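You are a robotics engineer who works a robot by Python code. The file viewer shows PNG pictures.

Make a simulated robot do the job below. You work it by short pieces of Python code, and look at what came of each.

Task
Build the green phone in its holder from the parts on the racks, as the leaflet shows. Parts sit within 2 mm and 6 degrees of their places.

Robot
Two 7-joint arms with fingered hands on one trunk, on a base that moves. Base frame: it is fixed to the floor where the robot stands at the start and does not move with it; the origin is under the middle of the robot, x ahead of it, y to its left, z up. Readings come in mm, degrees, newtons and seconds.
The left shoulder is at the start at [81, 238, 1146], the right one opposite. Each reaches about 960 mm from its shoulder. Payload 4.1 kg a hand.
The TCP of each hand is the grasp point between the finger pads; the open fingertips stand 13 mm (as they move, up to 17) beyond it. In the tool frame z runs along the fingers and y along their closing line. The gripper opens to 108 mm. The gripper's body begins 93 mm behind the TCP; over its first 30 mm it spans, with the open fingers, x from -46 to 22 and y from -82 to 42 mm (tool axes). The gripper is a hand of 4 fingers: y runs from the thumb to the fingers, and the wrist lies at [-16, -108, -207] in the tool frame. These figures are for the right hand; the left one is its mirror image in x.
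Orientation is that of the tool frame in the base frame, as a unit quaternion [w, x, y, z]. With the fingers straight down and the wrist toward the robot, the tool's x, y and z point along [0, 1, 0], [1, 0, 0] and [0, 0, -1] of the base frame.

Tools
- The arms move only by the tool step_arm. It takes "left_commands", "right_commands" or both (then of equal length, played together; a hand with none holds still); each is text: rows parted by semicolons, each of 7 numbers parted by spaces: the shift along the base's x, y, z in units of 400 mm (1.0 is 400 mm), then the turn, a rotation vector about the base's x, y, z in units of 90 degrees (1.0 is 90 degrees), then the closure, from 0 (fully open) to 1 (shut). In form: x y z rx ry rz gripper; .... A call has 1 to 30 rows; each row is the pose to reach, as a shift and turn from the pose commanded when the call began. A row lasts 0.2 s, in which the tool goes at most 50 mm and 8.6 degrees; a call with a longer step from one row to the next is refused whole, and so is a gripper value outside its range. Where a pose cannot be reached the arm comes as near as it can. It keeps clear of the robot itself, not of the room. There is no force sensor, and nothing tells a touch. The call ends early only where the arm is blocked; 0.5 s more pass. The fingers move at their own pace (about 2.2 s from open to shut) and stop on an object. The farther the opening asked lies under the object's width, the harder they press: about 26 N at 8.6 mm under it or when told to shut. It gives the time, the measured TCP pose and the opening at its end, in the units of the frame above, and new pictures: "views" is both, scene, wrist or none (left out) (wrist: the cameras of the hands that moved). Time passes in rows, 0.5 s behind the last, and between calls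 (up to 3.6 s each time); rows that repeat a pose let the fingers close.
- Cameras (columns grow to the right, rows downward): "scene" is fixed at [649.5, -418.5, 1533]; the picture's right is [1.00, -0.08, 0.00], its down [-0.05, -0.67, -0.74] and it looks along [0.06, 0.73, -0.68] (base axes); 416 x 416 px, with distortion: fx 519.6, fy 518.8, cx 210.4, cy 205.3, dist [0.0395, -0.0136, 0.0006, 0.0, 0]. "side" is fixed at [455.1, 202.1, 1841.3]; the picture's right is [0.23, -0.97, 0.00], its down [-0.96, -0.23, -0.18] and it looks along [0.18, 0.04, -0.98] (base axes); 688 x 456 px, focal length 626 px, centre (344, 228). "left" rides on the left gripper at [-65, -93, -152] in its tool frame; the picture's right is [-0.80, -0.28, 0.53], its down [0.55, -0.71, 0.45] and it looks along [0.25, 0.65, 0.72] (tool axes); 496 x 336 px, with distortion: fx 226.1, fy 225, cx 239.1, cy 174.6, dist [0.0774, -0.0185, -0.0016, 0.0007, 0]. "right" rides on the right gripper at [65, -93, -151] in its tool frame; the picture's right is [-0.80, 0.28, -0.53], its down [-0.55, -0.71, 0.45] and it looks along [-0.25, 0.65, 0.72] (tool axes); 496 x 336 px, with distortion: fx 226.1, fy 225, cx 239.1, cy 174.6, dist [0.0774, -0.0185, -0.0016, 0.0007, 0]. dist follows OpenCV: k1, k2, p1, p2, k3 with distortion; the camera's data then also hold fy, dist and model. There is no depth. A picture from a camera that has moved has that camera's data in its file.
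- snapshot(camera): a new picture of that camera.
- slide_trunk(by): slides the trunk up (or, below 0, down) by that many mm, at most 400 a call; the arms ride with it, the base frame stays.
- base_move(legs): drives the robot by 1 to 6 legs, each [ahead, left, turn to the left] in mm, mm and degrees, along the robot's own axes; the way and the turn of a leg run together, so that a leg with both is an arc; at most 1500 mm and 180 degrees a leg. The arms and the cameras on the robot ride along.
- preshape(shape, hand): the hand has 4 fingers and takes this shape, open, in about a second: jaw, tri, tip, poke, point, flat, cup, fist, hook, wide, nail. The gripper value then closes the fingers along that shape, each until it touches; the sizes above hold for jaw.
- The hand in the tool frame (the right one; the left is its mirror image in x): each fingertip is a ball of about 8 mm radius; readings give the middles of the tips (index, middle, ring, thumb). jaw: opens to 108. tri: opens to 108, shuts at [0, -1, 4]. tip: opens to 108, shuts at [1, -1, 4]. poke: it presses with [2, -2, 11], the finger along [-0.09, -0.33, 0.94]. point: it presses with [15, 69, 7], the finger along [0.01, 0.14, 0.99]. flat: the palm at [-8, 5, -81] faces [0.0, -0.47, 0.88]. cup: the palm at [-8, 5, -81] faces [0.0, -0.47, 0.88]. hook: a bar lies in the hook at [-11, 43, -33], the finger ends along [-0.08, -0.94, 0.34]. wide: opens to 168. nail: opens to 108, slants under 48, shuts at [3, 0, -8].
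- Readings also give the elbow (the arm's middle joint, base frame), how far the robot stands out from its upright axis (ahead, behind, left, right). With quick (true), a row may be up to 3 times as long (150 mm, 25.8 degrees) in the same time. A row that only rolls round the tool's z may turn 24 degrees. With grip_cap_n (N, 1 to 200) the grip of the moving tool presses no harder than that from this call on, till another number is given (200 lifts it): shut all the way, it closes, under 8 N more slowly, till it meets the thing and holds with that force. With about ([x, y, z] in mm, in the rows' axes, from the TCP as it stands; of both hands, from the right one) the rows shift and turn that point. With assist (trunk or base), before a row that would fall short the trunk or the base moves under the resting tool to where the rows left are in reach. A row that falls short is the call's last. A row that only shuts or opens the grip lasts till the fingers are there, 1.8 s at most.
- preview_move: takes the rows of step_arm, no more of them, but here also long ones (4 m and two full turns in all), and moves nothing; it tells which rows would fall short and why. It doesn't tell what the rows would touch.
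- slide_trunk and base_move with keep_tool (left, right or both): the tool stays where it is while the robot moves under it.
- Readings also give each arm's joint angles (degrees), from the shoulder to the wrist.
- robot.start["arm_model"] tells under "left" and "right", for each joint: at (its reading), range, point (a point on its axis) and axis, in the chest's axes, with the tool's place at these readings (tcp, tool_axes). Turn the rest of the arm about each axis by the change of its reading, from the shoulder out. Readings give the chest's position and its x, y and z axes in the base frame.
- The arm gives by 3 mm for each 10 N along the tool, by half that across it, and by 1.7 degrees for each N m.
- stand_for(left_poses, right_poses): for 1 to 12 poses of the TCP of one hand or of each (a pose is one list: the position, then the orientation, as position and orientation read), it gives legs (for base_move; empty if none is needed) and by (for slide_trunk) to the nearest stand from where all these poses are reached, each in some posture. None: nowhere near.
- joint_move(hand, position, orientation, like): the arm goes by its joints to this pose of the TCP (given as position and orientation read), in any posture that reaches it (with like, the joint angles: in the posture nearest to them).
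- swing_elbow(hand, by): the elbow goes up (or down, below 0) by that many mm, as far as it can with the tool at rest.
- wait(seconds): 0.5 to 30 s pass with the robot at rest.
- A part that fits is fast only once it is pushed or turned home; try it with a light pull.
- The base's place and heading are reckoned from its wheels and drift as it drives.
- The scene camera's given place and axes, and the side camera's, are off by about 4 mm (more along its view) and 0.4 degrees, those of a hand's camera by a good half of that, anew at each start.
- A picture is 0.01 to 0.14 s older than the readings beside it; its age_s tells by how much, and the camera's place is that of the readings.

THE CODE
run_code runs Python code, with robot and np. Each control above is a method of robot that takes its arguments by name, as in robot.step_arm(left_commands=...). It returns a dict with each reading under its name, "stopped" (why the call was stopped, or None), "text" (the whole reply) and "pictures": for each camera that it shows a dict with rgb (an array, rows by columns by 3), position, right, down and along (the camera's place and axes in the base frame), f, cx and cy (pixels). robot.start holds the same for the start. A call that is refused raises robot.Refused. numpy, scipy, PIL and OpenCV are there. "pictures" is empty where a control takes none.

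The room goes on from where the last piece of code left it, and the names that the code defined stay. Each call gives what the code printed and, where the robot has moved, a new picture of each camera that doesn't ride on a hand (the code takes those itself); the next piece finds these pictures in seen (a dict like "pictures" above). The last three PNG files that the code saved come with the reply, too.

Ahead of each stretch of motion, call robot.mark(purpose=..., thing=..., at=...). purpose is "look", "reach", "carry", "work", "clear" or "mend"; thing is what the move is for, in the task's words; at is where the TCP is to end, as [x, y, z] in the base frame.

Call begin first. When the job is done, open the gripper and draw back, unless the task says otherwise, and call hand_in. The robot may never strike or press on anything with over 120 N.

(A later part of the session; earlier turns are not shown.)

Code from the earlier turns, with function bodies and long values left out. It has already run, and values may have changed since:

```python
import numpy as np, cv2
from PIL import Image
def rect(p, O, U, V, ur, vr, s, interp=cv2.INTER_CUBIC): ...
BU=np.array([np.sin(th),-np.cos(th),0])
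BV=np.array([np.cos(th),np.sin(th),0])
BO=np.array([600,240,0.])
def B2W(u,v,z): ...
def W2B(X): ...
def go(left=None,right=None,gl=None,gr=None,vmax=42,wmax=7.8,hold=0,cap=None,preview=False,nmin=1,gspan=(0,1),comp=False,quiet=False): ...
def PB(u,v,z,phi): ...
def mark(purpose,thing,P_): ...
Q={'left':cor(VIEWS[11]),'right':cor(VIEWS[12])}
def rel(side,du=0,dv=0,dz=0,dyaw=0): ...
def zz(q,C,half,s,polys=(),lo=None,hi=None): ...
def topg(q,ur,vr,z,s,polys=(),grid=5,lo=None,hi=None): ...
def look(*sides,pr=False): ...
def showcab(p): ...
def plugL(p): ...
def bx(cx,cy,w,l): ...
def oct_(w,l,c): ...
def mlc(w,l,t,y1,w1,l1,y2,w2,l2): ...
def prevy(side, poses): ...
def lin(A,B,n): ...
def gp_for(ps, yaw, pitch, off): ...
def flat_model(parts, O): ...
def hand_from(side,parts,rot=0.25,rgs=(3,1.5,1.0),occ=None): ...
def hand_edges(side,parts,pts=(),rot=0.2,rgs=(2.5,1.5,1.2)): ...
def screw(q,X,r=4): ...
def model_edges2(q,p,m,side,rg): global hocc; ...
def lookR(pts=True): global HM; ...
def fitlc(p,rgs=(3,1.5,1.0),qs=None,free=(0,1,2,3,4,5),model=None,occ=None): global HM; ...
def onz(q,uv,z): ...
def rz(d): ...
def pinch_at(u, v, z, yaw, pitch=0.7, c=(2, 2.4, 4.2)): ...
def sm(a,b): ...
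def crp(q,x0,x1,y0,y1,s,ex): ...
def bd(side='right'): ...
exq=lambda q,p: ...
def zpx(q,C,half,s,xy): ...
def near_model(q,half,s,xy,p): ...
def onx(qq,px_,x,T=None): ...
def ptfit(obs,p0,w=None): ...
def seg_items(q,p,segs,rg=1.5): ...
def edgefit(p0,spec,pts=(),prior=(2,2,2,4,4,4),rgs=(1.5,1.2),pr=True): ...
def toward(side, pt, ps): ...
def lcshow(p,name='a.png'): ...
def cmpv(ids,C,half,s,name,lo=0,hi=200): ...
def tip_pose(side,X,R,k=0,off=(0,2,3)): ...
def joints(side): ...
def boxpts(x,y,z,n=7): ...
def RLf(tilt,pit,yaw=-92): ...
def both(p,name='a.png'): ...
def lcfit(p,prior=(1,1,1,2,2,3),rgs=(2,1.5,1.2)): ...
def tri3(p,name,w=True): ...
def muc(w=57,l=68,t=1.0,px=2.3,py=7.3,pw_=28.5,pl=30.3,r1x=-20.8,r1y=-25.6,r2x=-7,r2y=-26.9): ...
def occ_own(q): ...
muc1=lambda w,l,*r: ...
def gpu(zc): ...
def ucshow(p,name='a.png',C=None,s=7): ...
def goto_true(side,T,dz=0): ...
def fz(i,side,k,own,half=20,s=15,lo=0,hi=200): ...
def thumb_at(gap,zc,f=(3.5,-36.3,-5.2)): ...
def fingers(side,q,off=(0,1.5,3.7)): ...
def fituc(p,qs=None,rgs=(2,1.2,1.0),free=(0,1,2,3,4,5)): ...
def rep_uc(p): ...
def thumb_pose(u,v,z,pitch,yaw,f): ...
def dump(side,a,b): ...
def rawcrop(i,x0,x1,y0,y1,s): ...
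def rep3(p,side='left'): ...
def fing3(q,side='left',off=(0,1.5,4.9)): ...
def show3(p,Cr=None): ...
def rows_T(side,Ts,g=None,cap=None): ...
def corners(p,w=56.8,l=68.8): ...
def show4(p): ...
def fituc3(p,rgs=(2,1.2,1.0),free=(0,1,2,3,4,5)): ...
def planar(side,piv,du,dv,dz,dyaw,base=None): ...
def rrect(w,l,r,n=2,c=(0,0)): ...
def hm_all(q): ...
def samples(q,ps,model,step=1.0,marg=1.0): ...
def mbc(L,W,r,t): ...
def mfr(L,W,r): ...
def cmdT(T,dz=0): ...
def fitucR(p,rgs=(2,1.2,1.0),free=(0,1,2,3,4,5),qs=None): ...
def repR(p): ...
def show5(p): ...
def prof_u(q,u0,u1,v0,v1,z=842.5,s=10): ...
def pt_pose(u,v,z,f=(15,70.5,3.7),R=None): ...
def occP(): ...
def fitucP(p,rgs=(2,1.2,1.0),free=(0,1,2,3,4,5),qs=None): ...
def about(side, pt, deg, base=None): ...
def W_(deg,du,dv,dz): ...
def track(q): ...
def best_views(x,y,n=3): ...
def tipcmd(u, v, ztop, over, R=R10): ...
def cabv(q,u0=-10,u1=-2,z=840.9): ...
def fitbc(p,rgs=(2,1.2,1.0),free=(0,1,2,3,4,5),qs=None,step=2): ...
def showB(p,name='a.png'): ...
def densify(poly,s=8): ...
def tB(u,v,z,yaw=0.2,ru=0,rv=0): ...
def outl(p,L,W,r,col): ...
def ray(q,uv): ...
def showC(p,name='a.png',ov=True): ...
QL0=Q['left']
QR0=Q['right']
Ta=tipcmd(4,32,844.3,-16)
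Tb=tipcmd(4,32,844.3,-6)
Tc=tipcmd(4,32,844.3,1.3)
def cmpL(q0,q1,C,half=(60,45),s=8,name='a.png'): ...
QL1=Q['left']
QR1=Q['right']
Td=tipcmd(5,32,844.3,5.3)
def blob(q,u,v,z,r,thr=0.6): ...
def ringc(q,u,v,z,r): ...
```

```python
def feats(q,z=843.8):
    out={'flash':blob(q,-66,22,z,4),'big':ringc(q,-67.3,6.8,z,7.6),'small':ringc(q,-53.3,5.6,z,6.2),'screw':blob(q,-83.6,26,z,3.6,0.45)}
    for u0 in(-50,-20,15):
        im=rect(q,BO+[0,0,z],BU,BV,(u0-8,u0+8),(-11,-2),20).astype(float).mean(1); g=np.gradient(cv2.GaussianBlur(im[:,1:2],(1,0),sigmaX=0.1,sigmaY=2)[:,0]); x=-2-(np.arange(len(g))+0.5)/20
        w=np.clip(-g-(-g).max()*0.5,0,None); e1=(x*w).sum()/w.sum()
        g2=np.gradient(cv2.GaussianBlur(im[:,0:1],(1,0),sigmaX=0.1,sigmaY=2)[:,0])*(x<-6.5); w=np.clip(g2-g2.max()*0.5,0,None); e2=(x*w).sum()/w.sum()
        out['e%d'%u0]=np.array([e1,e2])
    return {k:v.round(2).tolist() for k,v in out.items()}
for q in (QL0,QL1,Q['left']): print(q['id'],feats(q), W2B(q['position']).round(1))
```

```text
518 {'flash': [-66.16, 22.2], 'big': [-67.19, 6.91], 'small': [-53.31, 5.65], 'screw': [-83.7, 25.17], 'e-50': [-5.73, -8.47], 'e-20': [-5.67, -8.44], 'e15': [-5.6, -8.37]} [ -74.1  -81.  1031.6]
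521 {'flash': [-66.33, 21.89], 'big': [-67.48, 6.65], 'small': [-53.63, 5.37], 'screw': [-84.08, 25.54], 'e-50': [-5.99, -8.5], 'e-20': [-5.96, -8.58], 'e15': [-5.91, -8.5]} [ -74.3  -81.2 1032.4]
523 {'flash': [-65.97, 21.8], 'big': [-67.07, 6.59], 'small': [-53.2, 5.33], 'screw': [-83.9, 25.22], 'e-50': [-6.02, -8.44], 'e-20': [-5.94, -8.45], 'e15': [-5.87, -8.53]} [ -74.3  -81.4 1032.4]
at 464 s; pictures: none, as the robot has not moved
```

```python
QL2=Q['left']
Tu=tipcmd(4,32,844.3,-9)
go(right=[tipcmd(4,32,844.3,-1),Tu],vmax=6,nmin=3,quiet=True)
look('left','right')
for q in (QL0,QL1,QL2,Q['left']): print(q['id'],feats(q))
cmpL(QL0,Q['left'],B2W(-30,15,843),(120,90),4)
Image.fromarray(Q['right']['rgb']).resize((1488,1008),Image.LANCZOS).save('b.png')
```

```text
#525 left [-140.21, 12.87, 884.03] yaw -0.06 tilt 0.02 -0.17 | true-cmd [-0.21, -1.13, -0.97] open 108.2 [-8.9, 59.2, 4.9] [6.9, -61.1, 2.9] [n 34 med 0.05 sd 0.13 ph [0.4, -0.15, 0.05]]
#526 right [74.81, 44.7, 849.7] yaw 88.05 tilt 0.52 10.04 | true-cmd [0.51, -0.9, -0.75] open 103.8 [15.7, 67.3, 0.3] [10.8, 33.4, -27.6] [n 25 med 0.05 sd 0.37 ph [0.4, -0.15, 0.05]]
518 {'flash': [-66.16, 22.2], 'big': [-67.19, 6.91], 'small': [-53.31, 5.65], 'screw': [-83.7, 25.17], 'e-50': [-5.73, -8.47], 'e-20': [-5.67, -8.44], 'e15': [-5.6, -8.37]}
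521 {'flash': [-66.33, 21.89], 'big': [-67.48, 6.65], 'small': [-53.63, 5.37], 'screw': [-84.08, 25.54], 'e-50': [-5.99, -8.5], 'e-20': [-5.96, -8.58], 'e15': [-5.91, -8.5]}
523 {'flash': [-65.97, 21.8], 'big': [-67.07, 6.59], 'small': [-53.2, 5.33], 'screw': [-83.9, 25.22], 'e-50': [-6.02, -8.44], 'e-20': [-5.94, -8.45], 'e15': [-5.87, -8.53]}
525 {'flash': [-65.79, 21.89], 'big': [-66.91, 6.65], 'small': [-53.09, 5.38], 'screw': [-83.74, 25.48], 'e-50': [-5.96, -8.45], 'e-20': [-5.87, -8.49], 'e15': [-5.79, -8.43]}
at 466 s; pictures: scene, side, a.png, b.png
```

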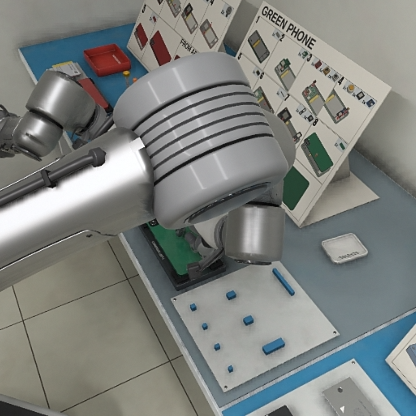

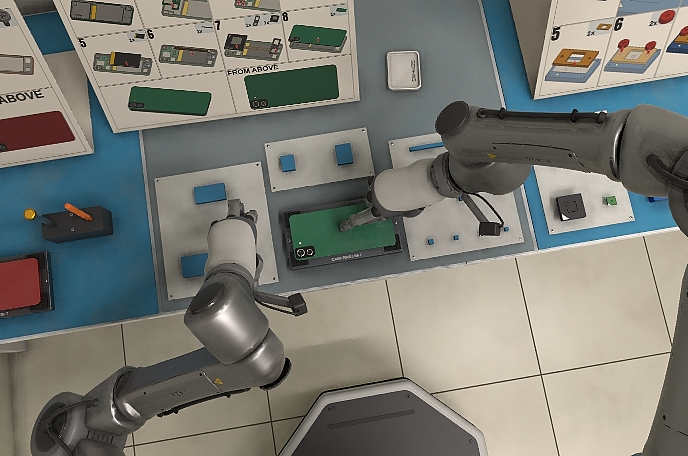

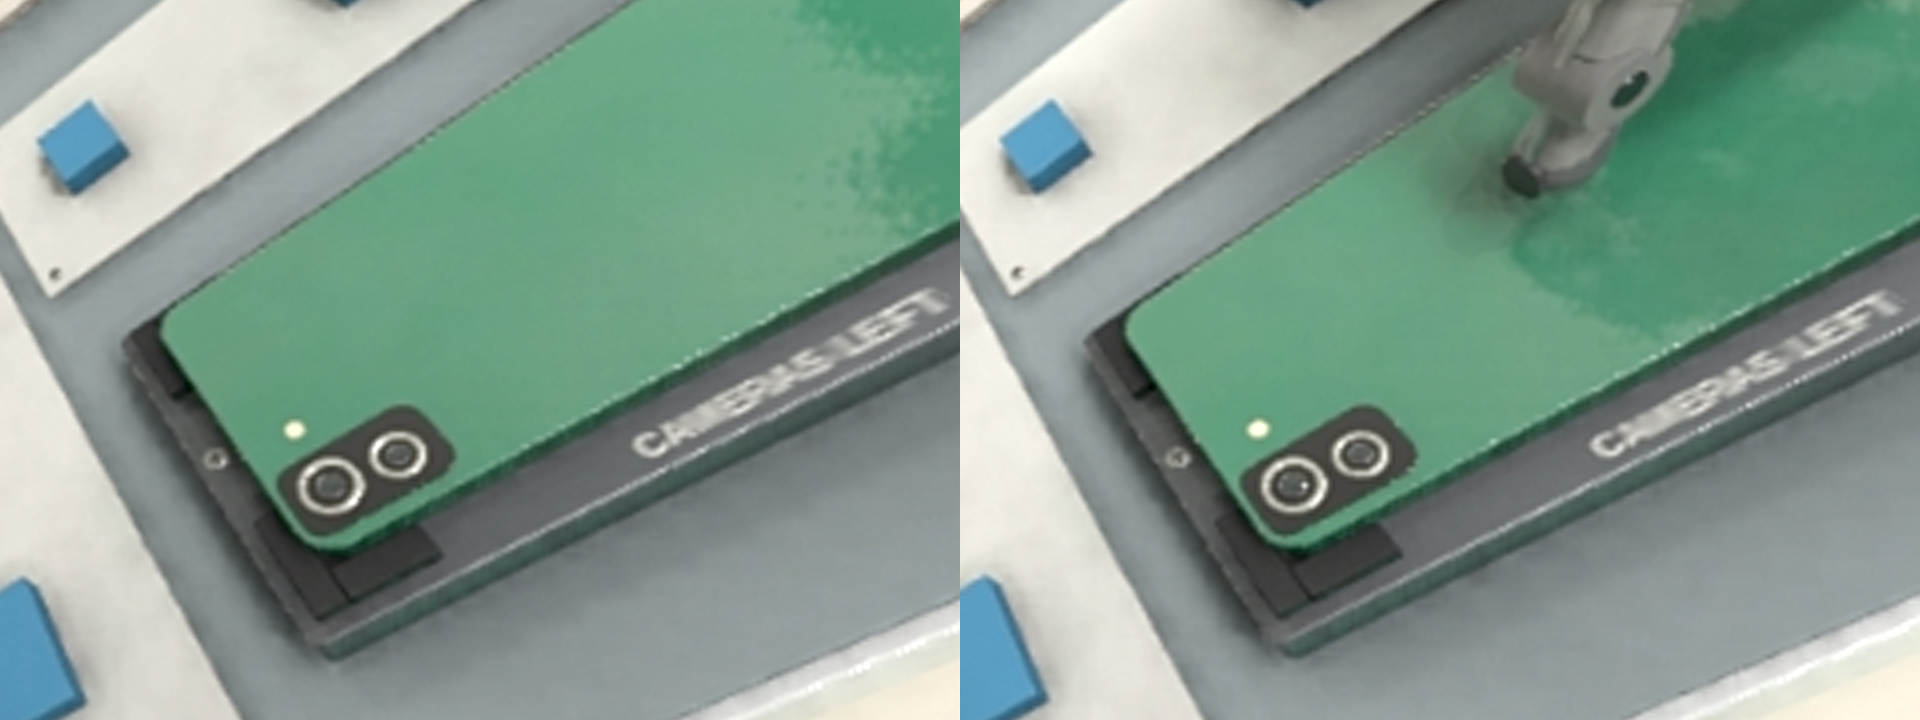

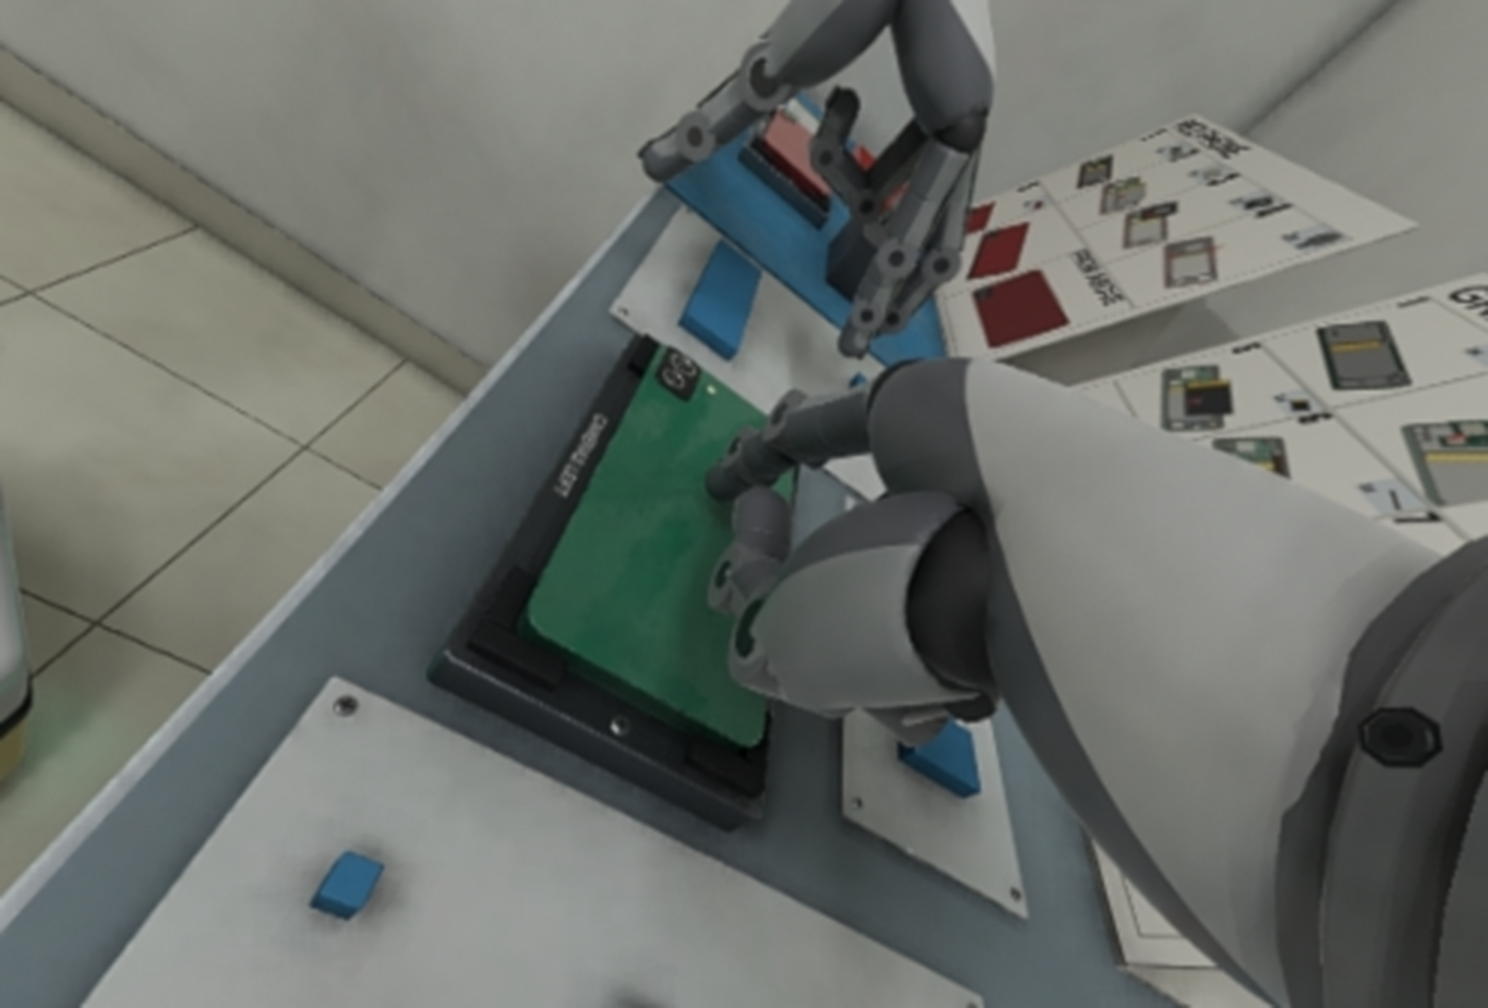

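```python
def tri_blob(qa,qb,u,v,r=4):
    O=[];D=[]
    for q in(qa,qb):
        b=blob(q,u,v,843.8,r,0.65); P=B2W(b[0],b[1],843.8); o=np.array(q['position']); O.append(o); D.append((P-o)/np.linalg.norm(P-o))
    A=sum(np.eye(3)-np.outer(d,d) for d in D); b=sum((np.eye(3)-np.outer(d,d))@o for o,d in zip(O,D)); X=np.linalg.solve(A,b)
    return W2B(X).round(2),round(float(np.linalg.norm(np.cross(X-O[0],D[0]))),2)
print('flash before',tri_blob(QL0,QR0,-66,22,4.5),'touch',tri_blob(QL1,QR1,-66,22,4.5),'after',tri_blob(Q['left'],Q['right'],-66,22,4.5))
a=np.hstack([zz(QR0,B2W(85,25,840),(40,32),12,[],lo=0,hi=130),zz(Q['right'],B2W(85,25,840),(60,48),8,[],lo=0,hi=130)])
Image.fromarray(a).save('a.png')
# right end wall seen face-on: rectify on the plane u=86
def wall(q,u0,vr,zr,s=20):
    return rect(q,B2W(u0,0,0),BV,np.array([0,0,1.]),vr,zr,s)
ims=[]
for q in (QR0,QR1,Q['right']):
    im=wall(q,86.2,(-10,75),(826,852)).astype(float); im=np.ascontiguousarray((255*np.clip(im/120,0,1)**0.8).astype(np.uint8))
    for z in(832.8,837.3,842.5,844): 
        y=int((852-z)*20); cv2.line(im,(0,y),(60,y),(255,0,0),1); cv2.line(im,(800,y),(840,y),(255,0,0),1)
    ims.append(im)
Image.fromarray(np.vstack(ims)).save('b.png')
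```

```text
flash before (array([-66.1,  21.5, 844.6]), 0.24) touch (array([-66.3,  21.4, 844.4]), 0.16) after (array([-65.8,  21.4, 844. ]), 0.27)
at 466 s; pictures: a.png, b.png
```

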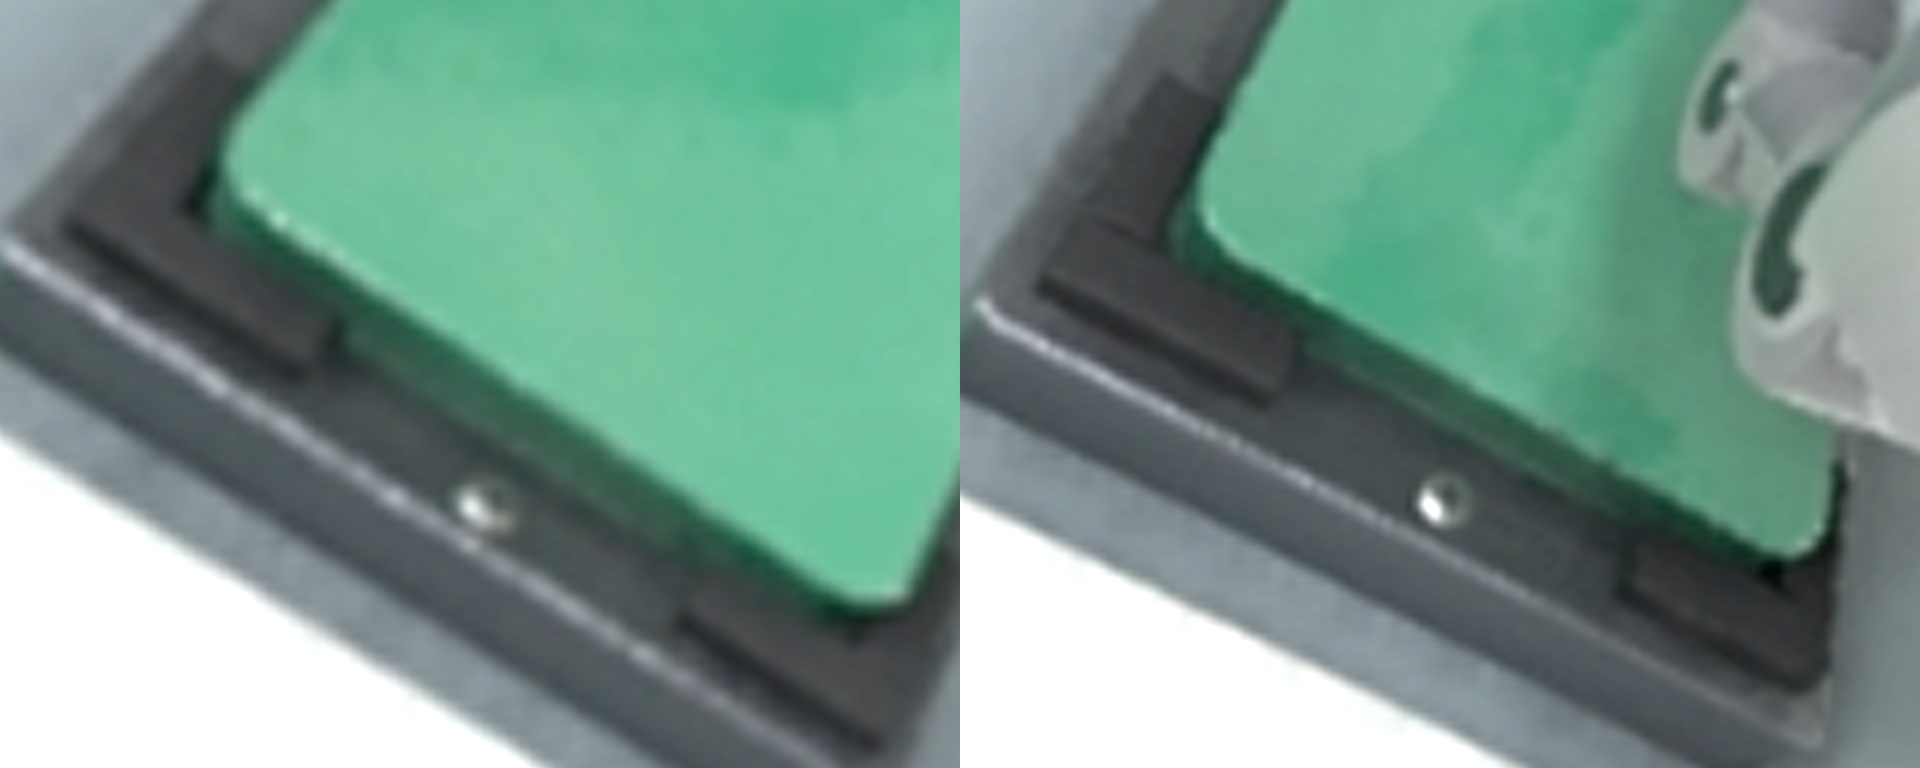

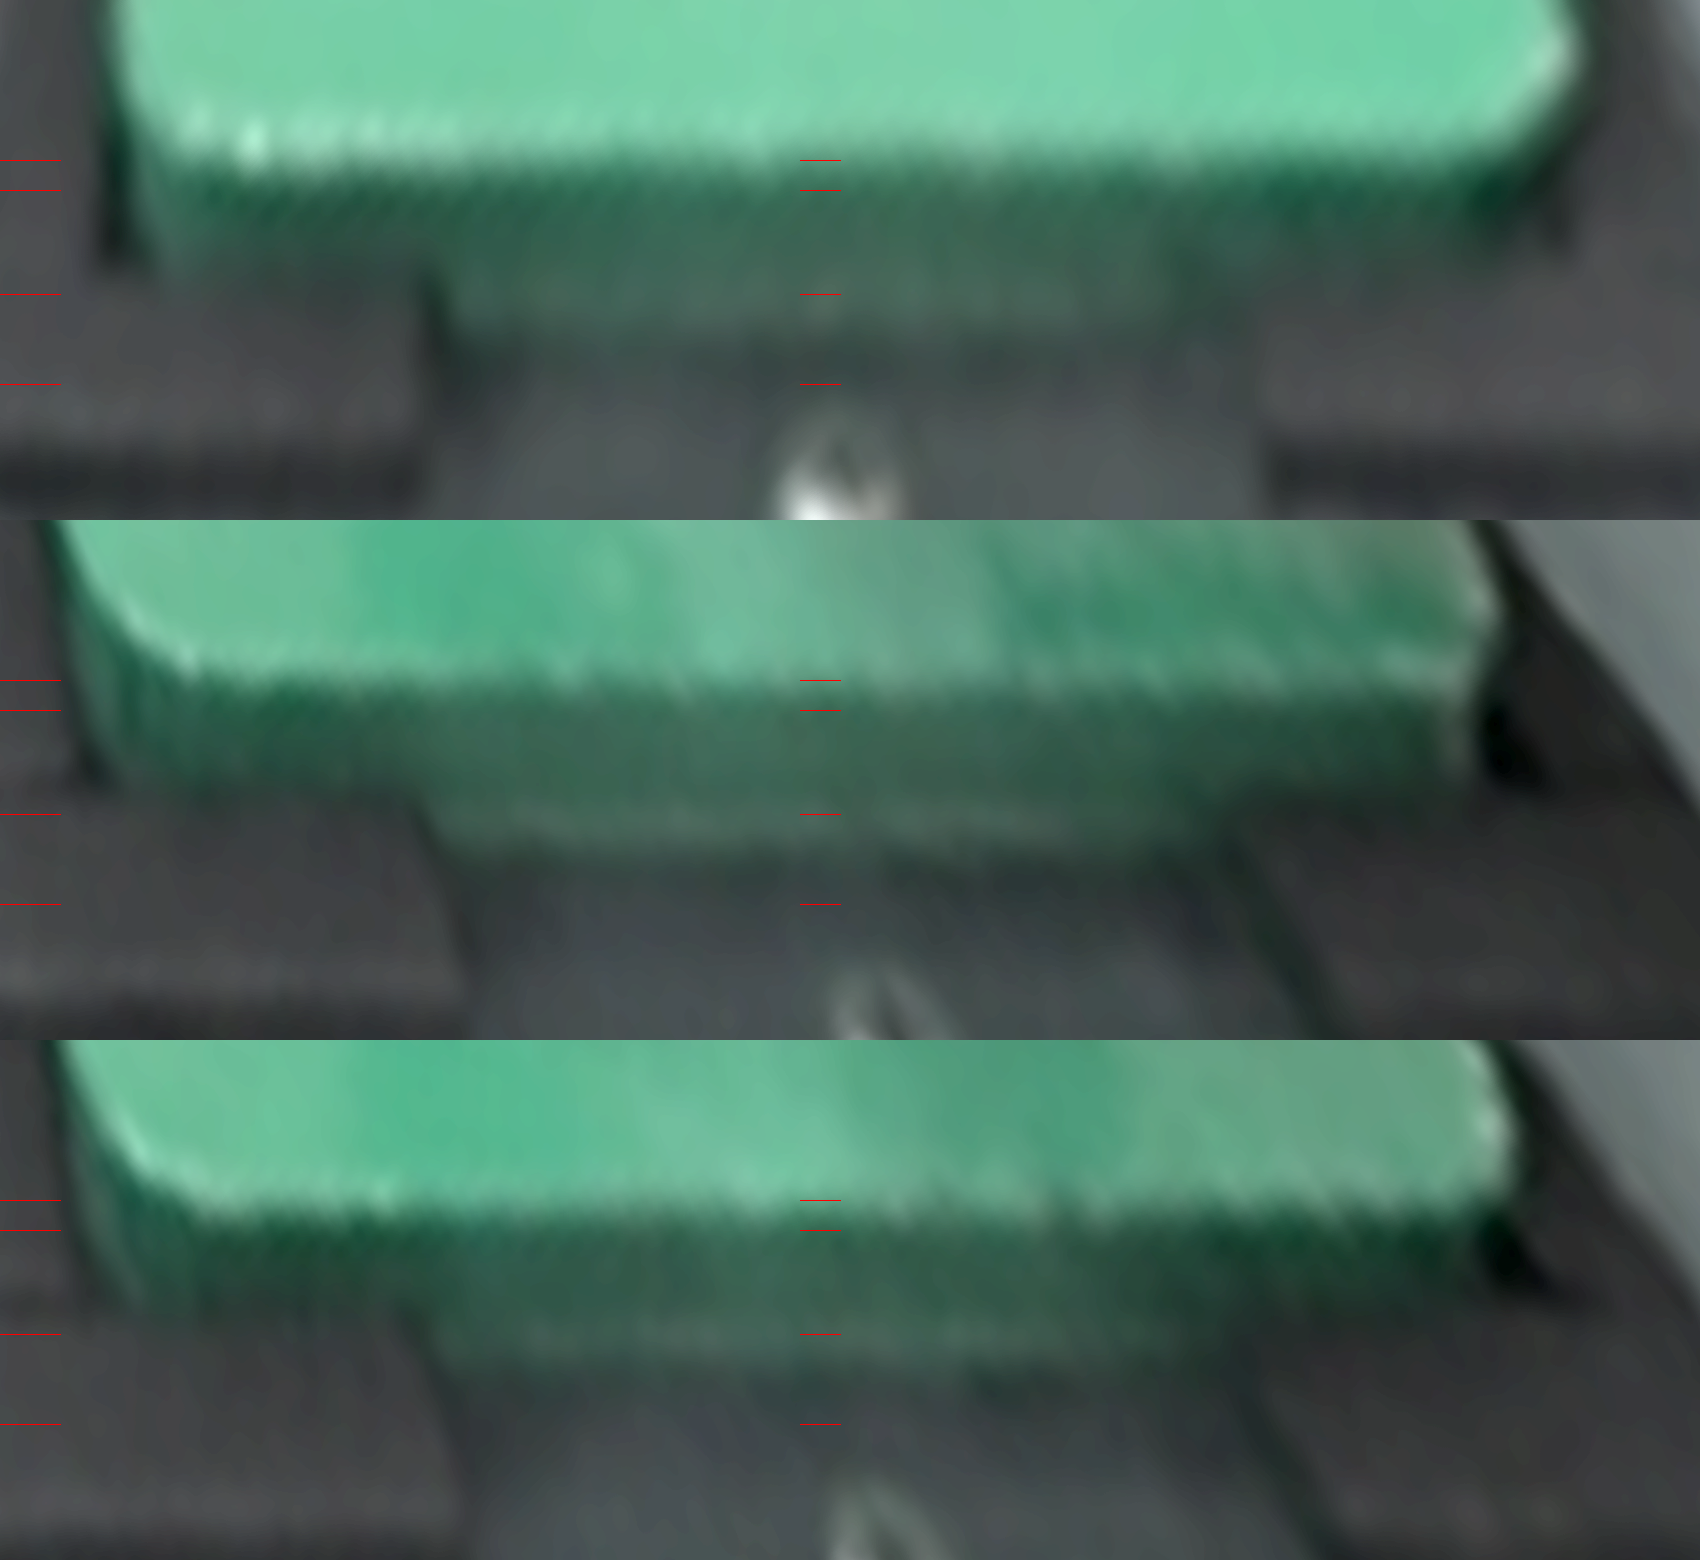

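```python
RE=PB(190,40,960,88); LE=PB(-160,-10,960,0)
rw=[rel('right',6,0,25),RE]
go(left=[LE],right=rw,vmax=35,preview=True)
mark('clear','green phone',RE)
go(left=[LE],right=rw,gl=0,gr=0,vmax=35,quiet=True)
look('left','right')
print('flash',tri_blob(Q['left'],Q['right'],-66,22,4.5))
Image.fromarray(Q['left']['rgb']).resize((1488,1008),Image.LANCZOS).save('a.png')
Image.fromarray(Q['right']['rgb']).resize((1488,1008),Image.LANCZOS).save('b.png')
```

```text
8 rows every row is in reach
left fingertips at the last pose, as now bent (base frame): [[583.0, 400.0, 955.0], [579.0, 418.0, 954.0], [508.0, 407.0, 1019.0], [466.0, 368.0, 957.0]]
right fingertips at the last pose, as now bent (base frame): [[671.0, 139.0, 960.0], [722.0, 80.0, 1022.0], [738.0, 83.0, 1027.0], [687.0, 110.0, 988.0]]
#527 left [-161.36, -9.2, 959.6] yaw -0.04 tilt 0.05 -0.08 | true-cmd [-1.36, 0.8, -0.4] open 108.2 [-9.8, 58.7, 5.0] [6.9, -61.1, 2.9] [n 41 med 0.05 sd 0.27 ph [0.4, -0.15, 0.05]]
#528 right [188.22, 38.35, 959.65] yaw 87.80 tilt 0.06 0.37 | true-cmd [-1.78, -1.65, -0.35] open 103.8 [15.7, 67.3, 0.3] [10.8, 33.4, -27.6] [n 43 med 0.07 sd 0.56 ph [0.4, -0.15, 0.05]]
flash (array([-65.8,  21.6, 844.3]), 0.12)
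at 469 s; pictures: scene, side, a.png, b.png
```

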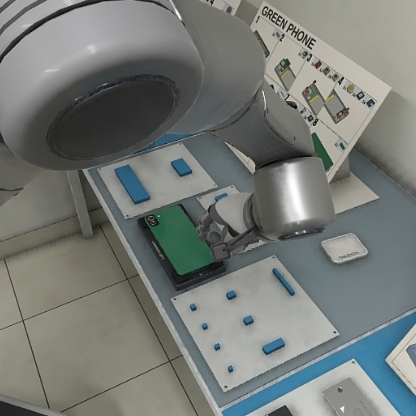

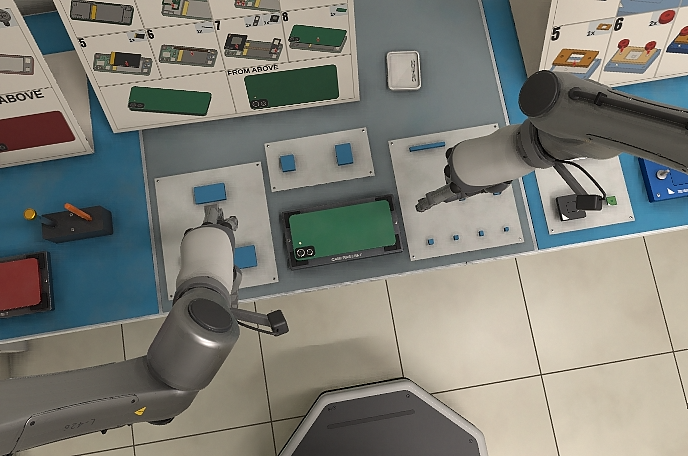

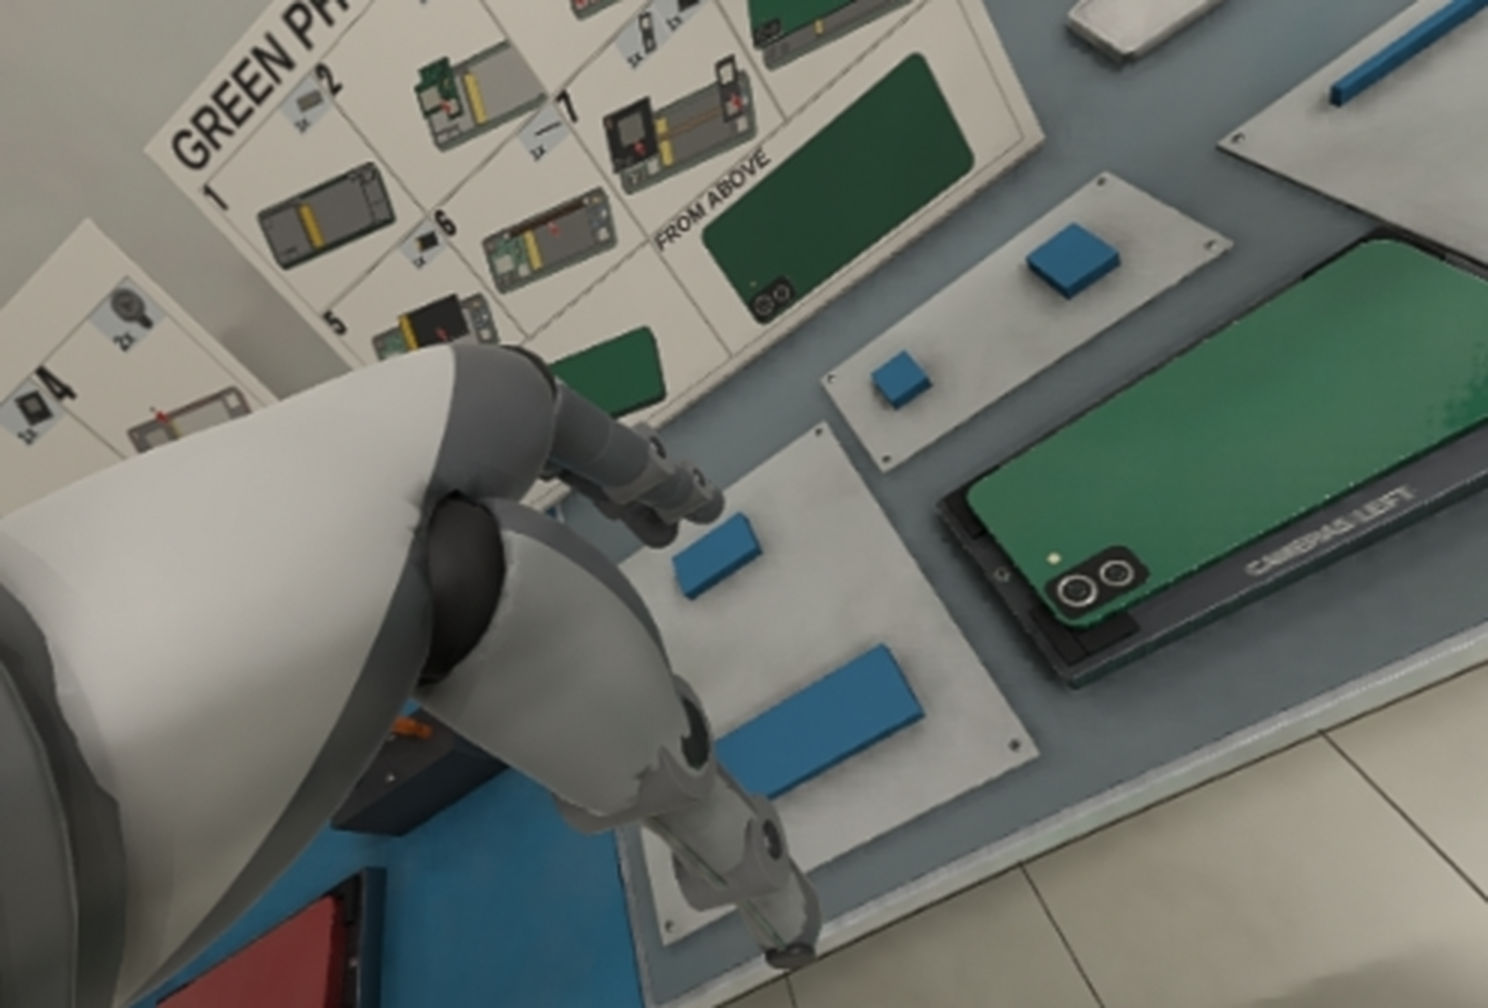

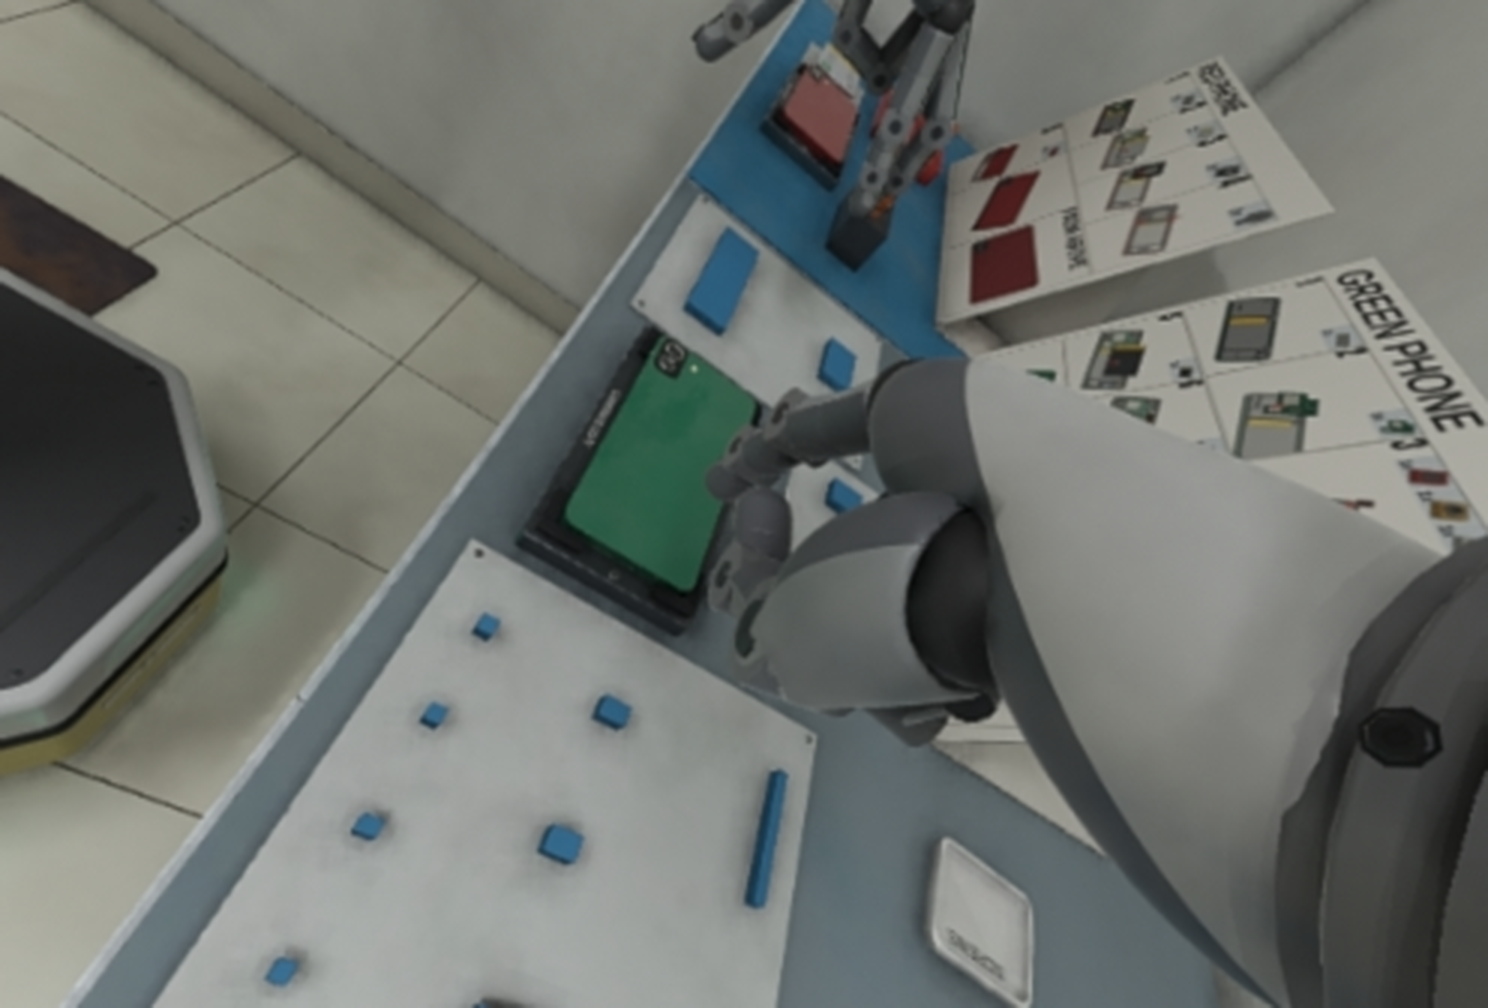

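```python
s0=robot.start['pictures']; 
a=np.hstack([s0['side']['rgb'],seen['side']['rgb']]); b=np.hstack([s0['scene']['rgb'],seen['scene']['rgb']])
Image.fromarray(a).resize((1926,638),Image.LANCZOS).save('a.png'); Image.fromarray(b).resize((1664,832),Image.LANCZOS).save('b.png')
Image.fromarray(np.vstack([topg(Q['left'],(-95,100),(-22,85),843.8,8,lo=0,hi=170,grid=10),topg(Q['right'],(-95,100),(-22,85),843.8,8,lo=0,hi=170,grid=10)])).save('c.png')
```

```text
at 469 s; pictures: a.png, b.png, c.png
```

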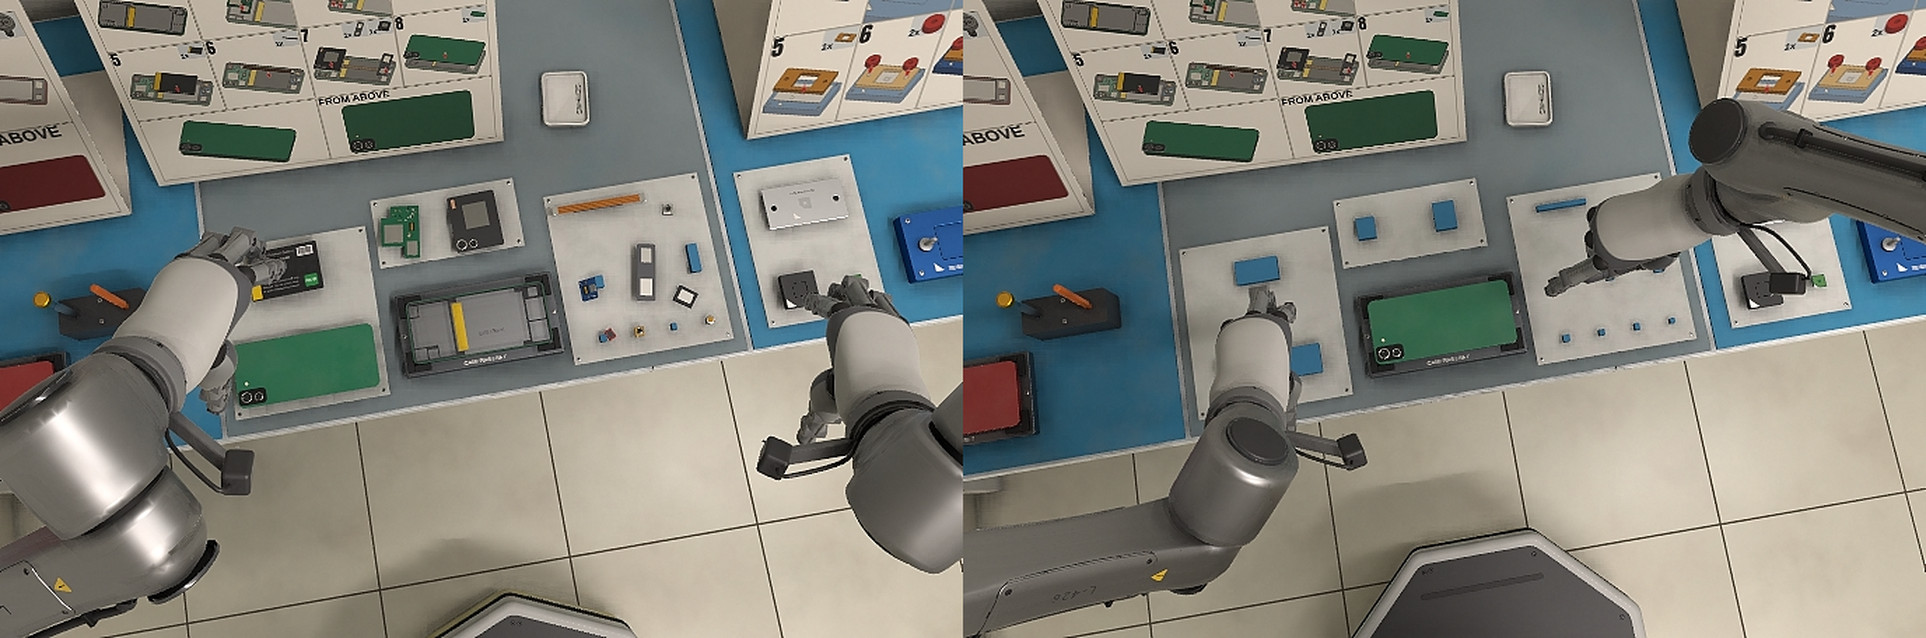

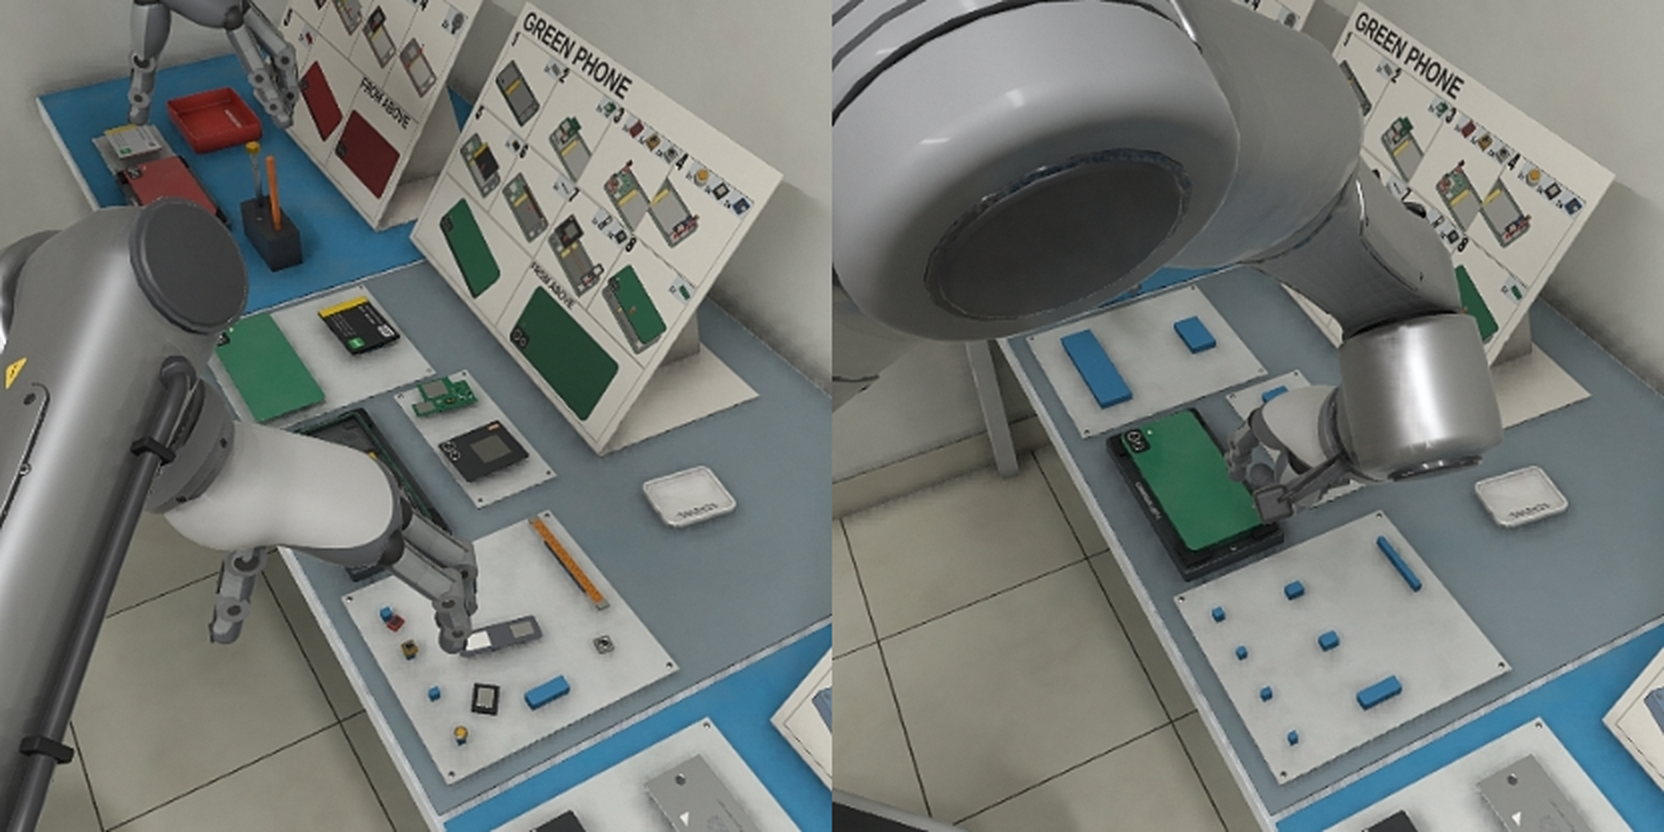

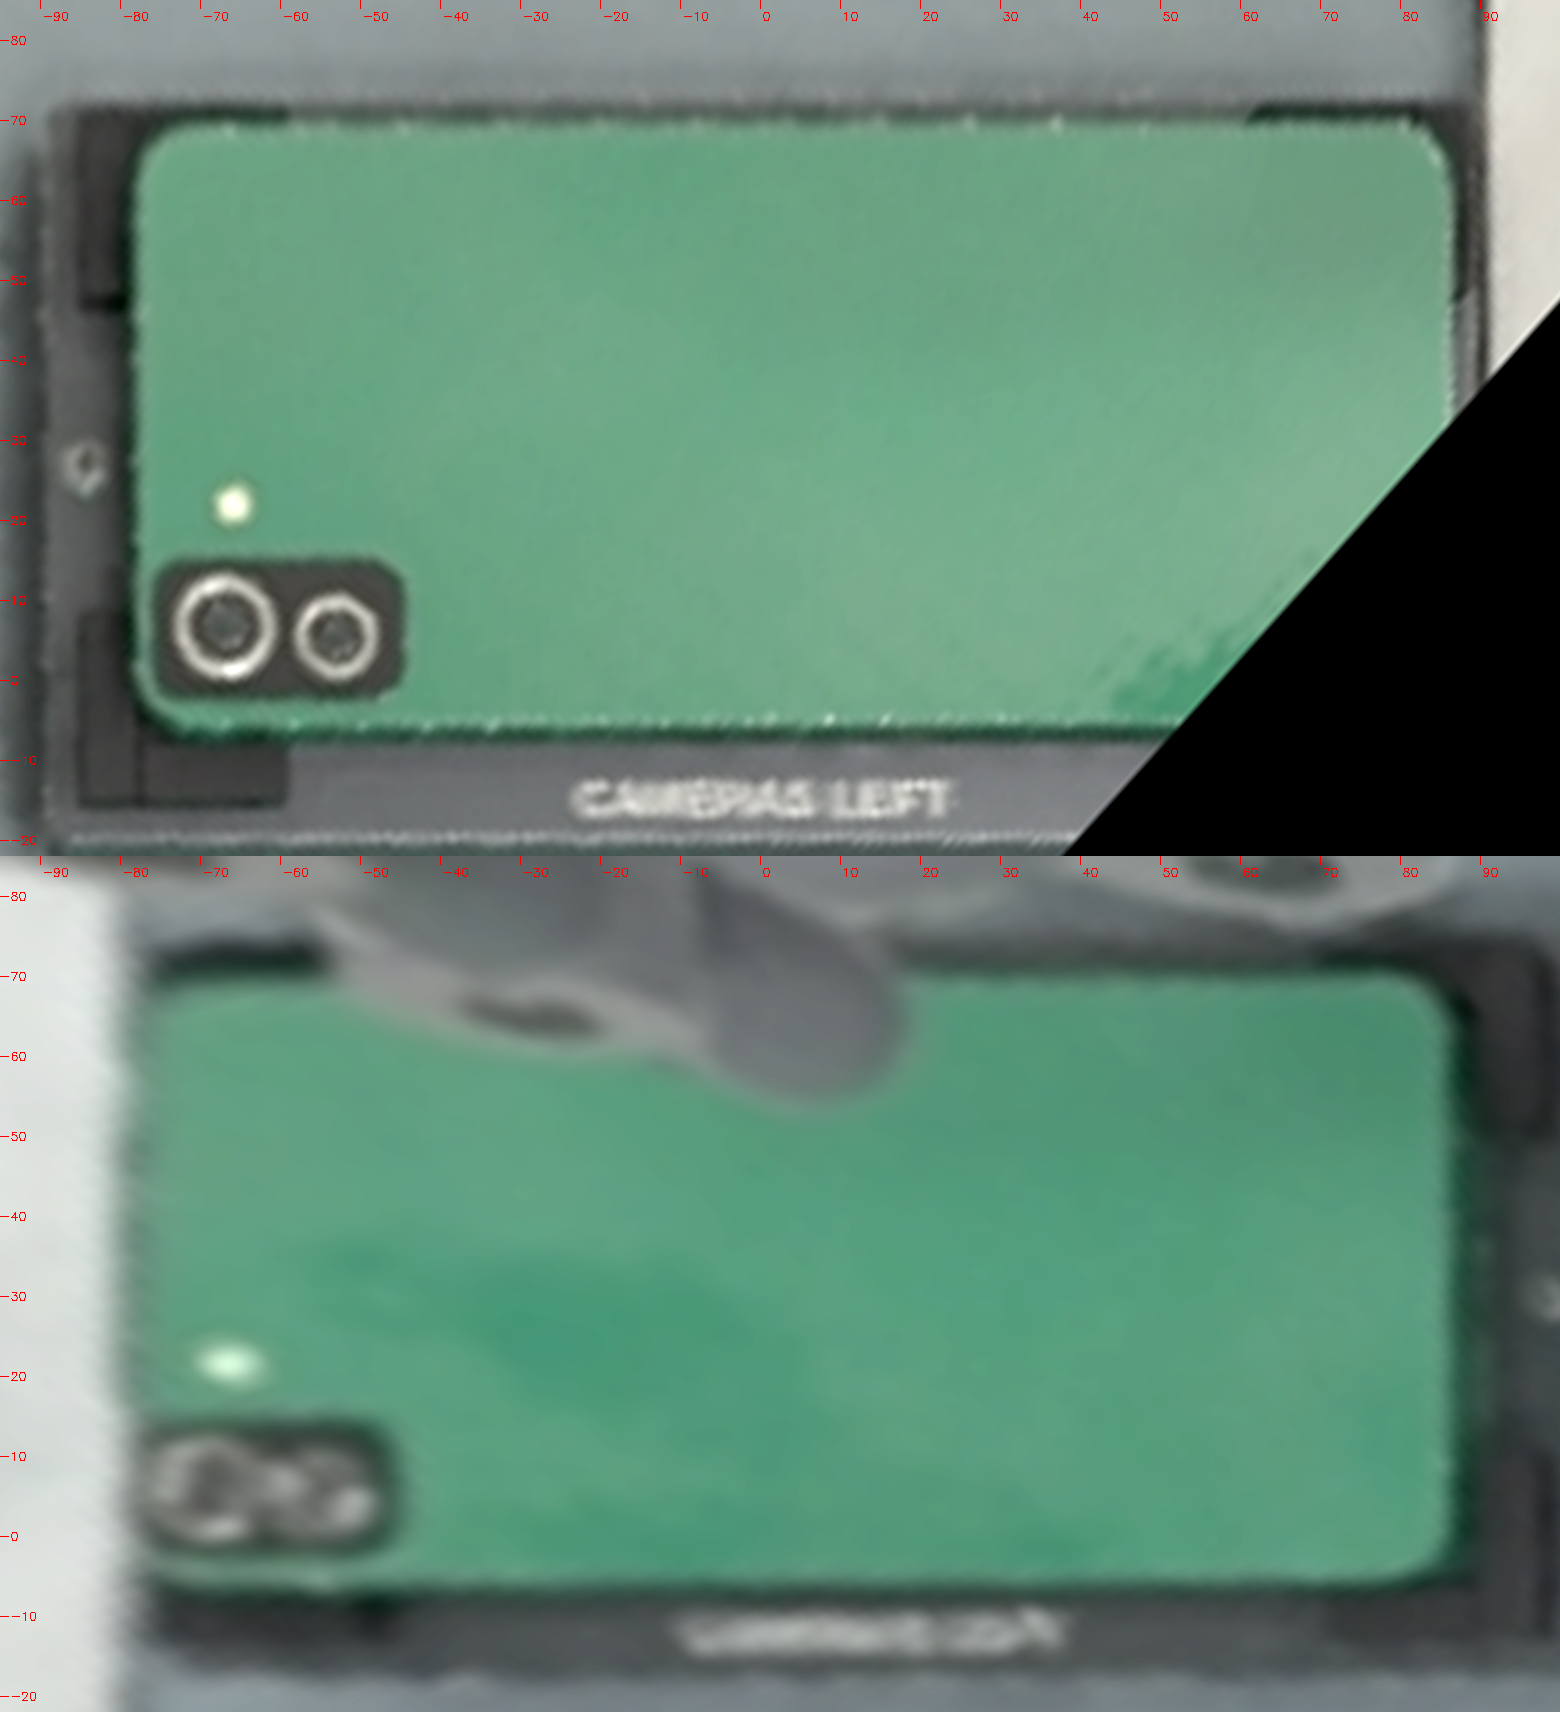

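Request:
hand_in()

```text
Handed in.
```

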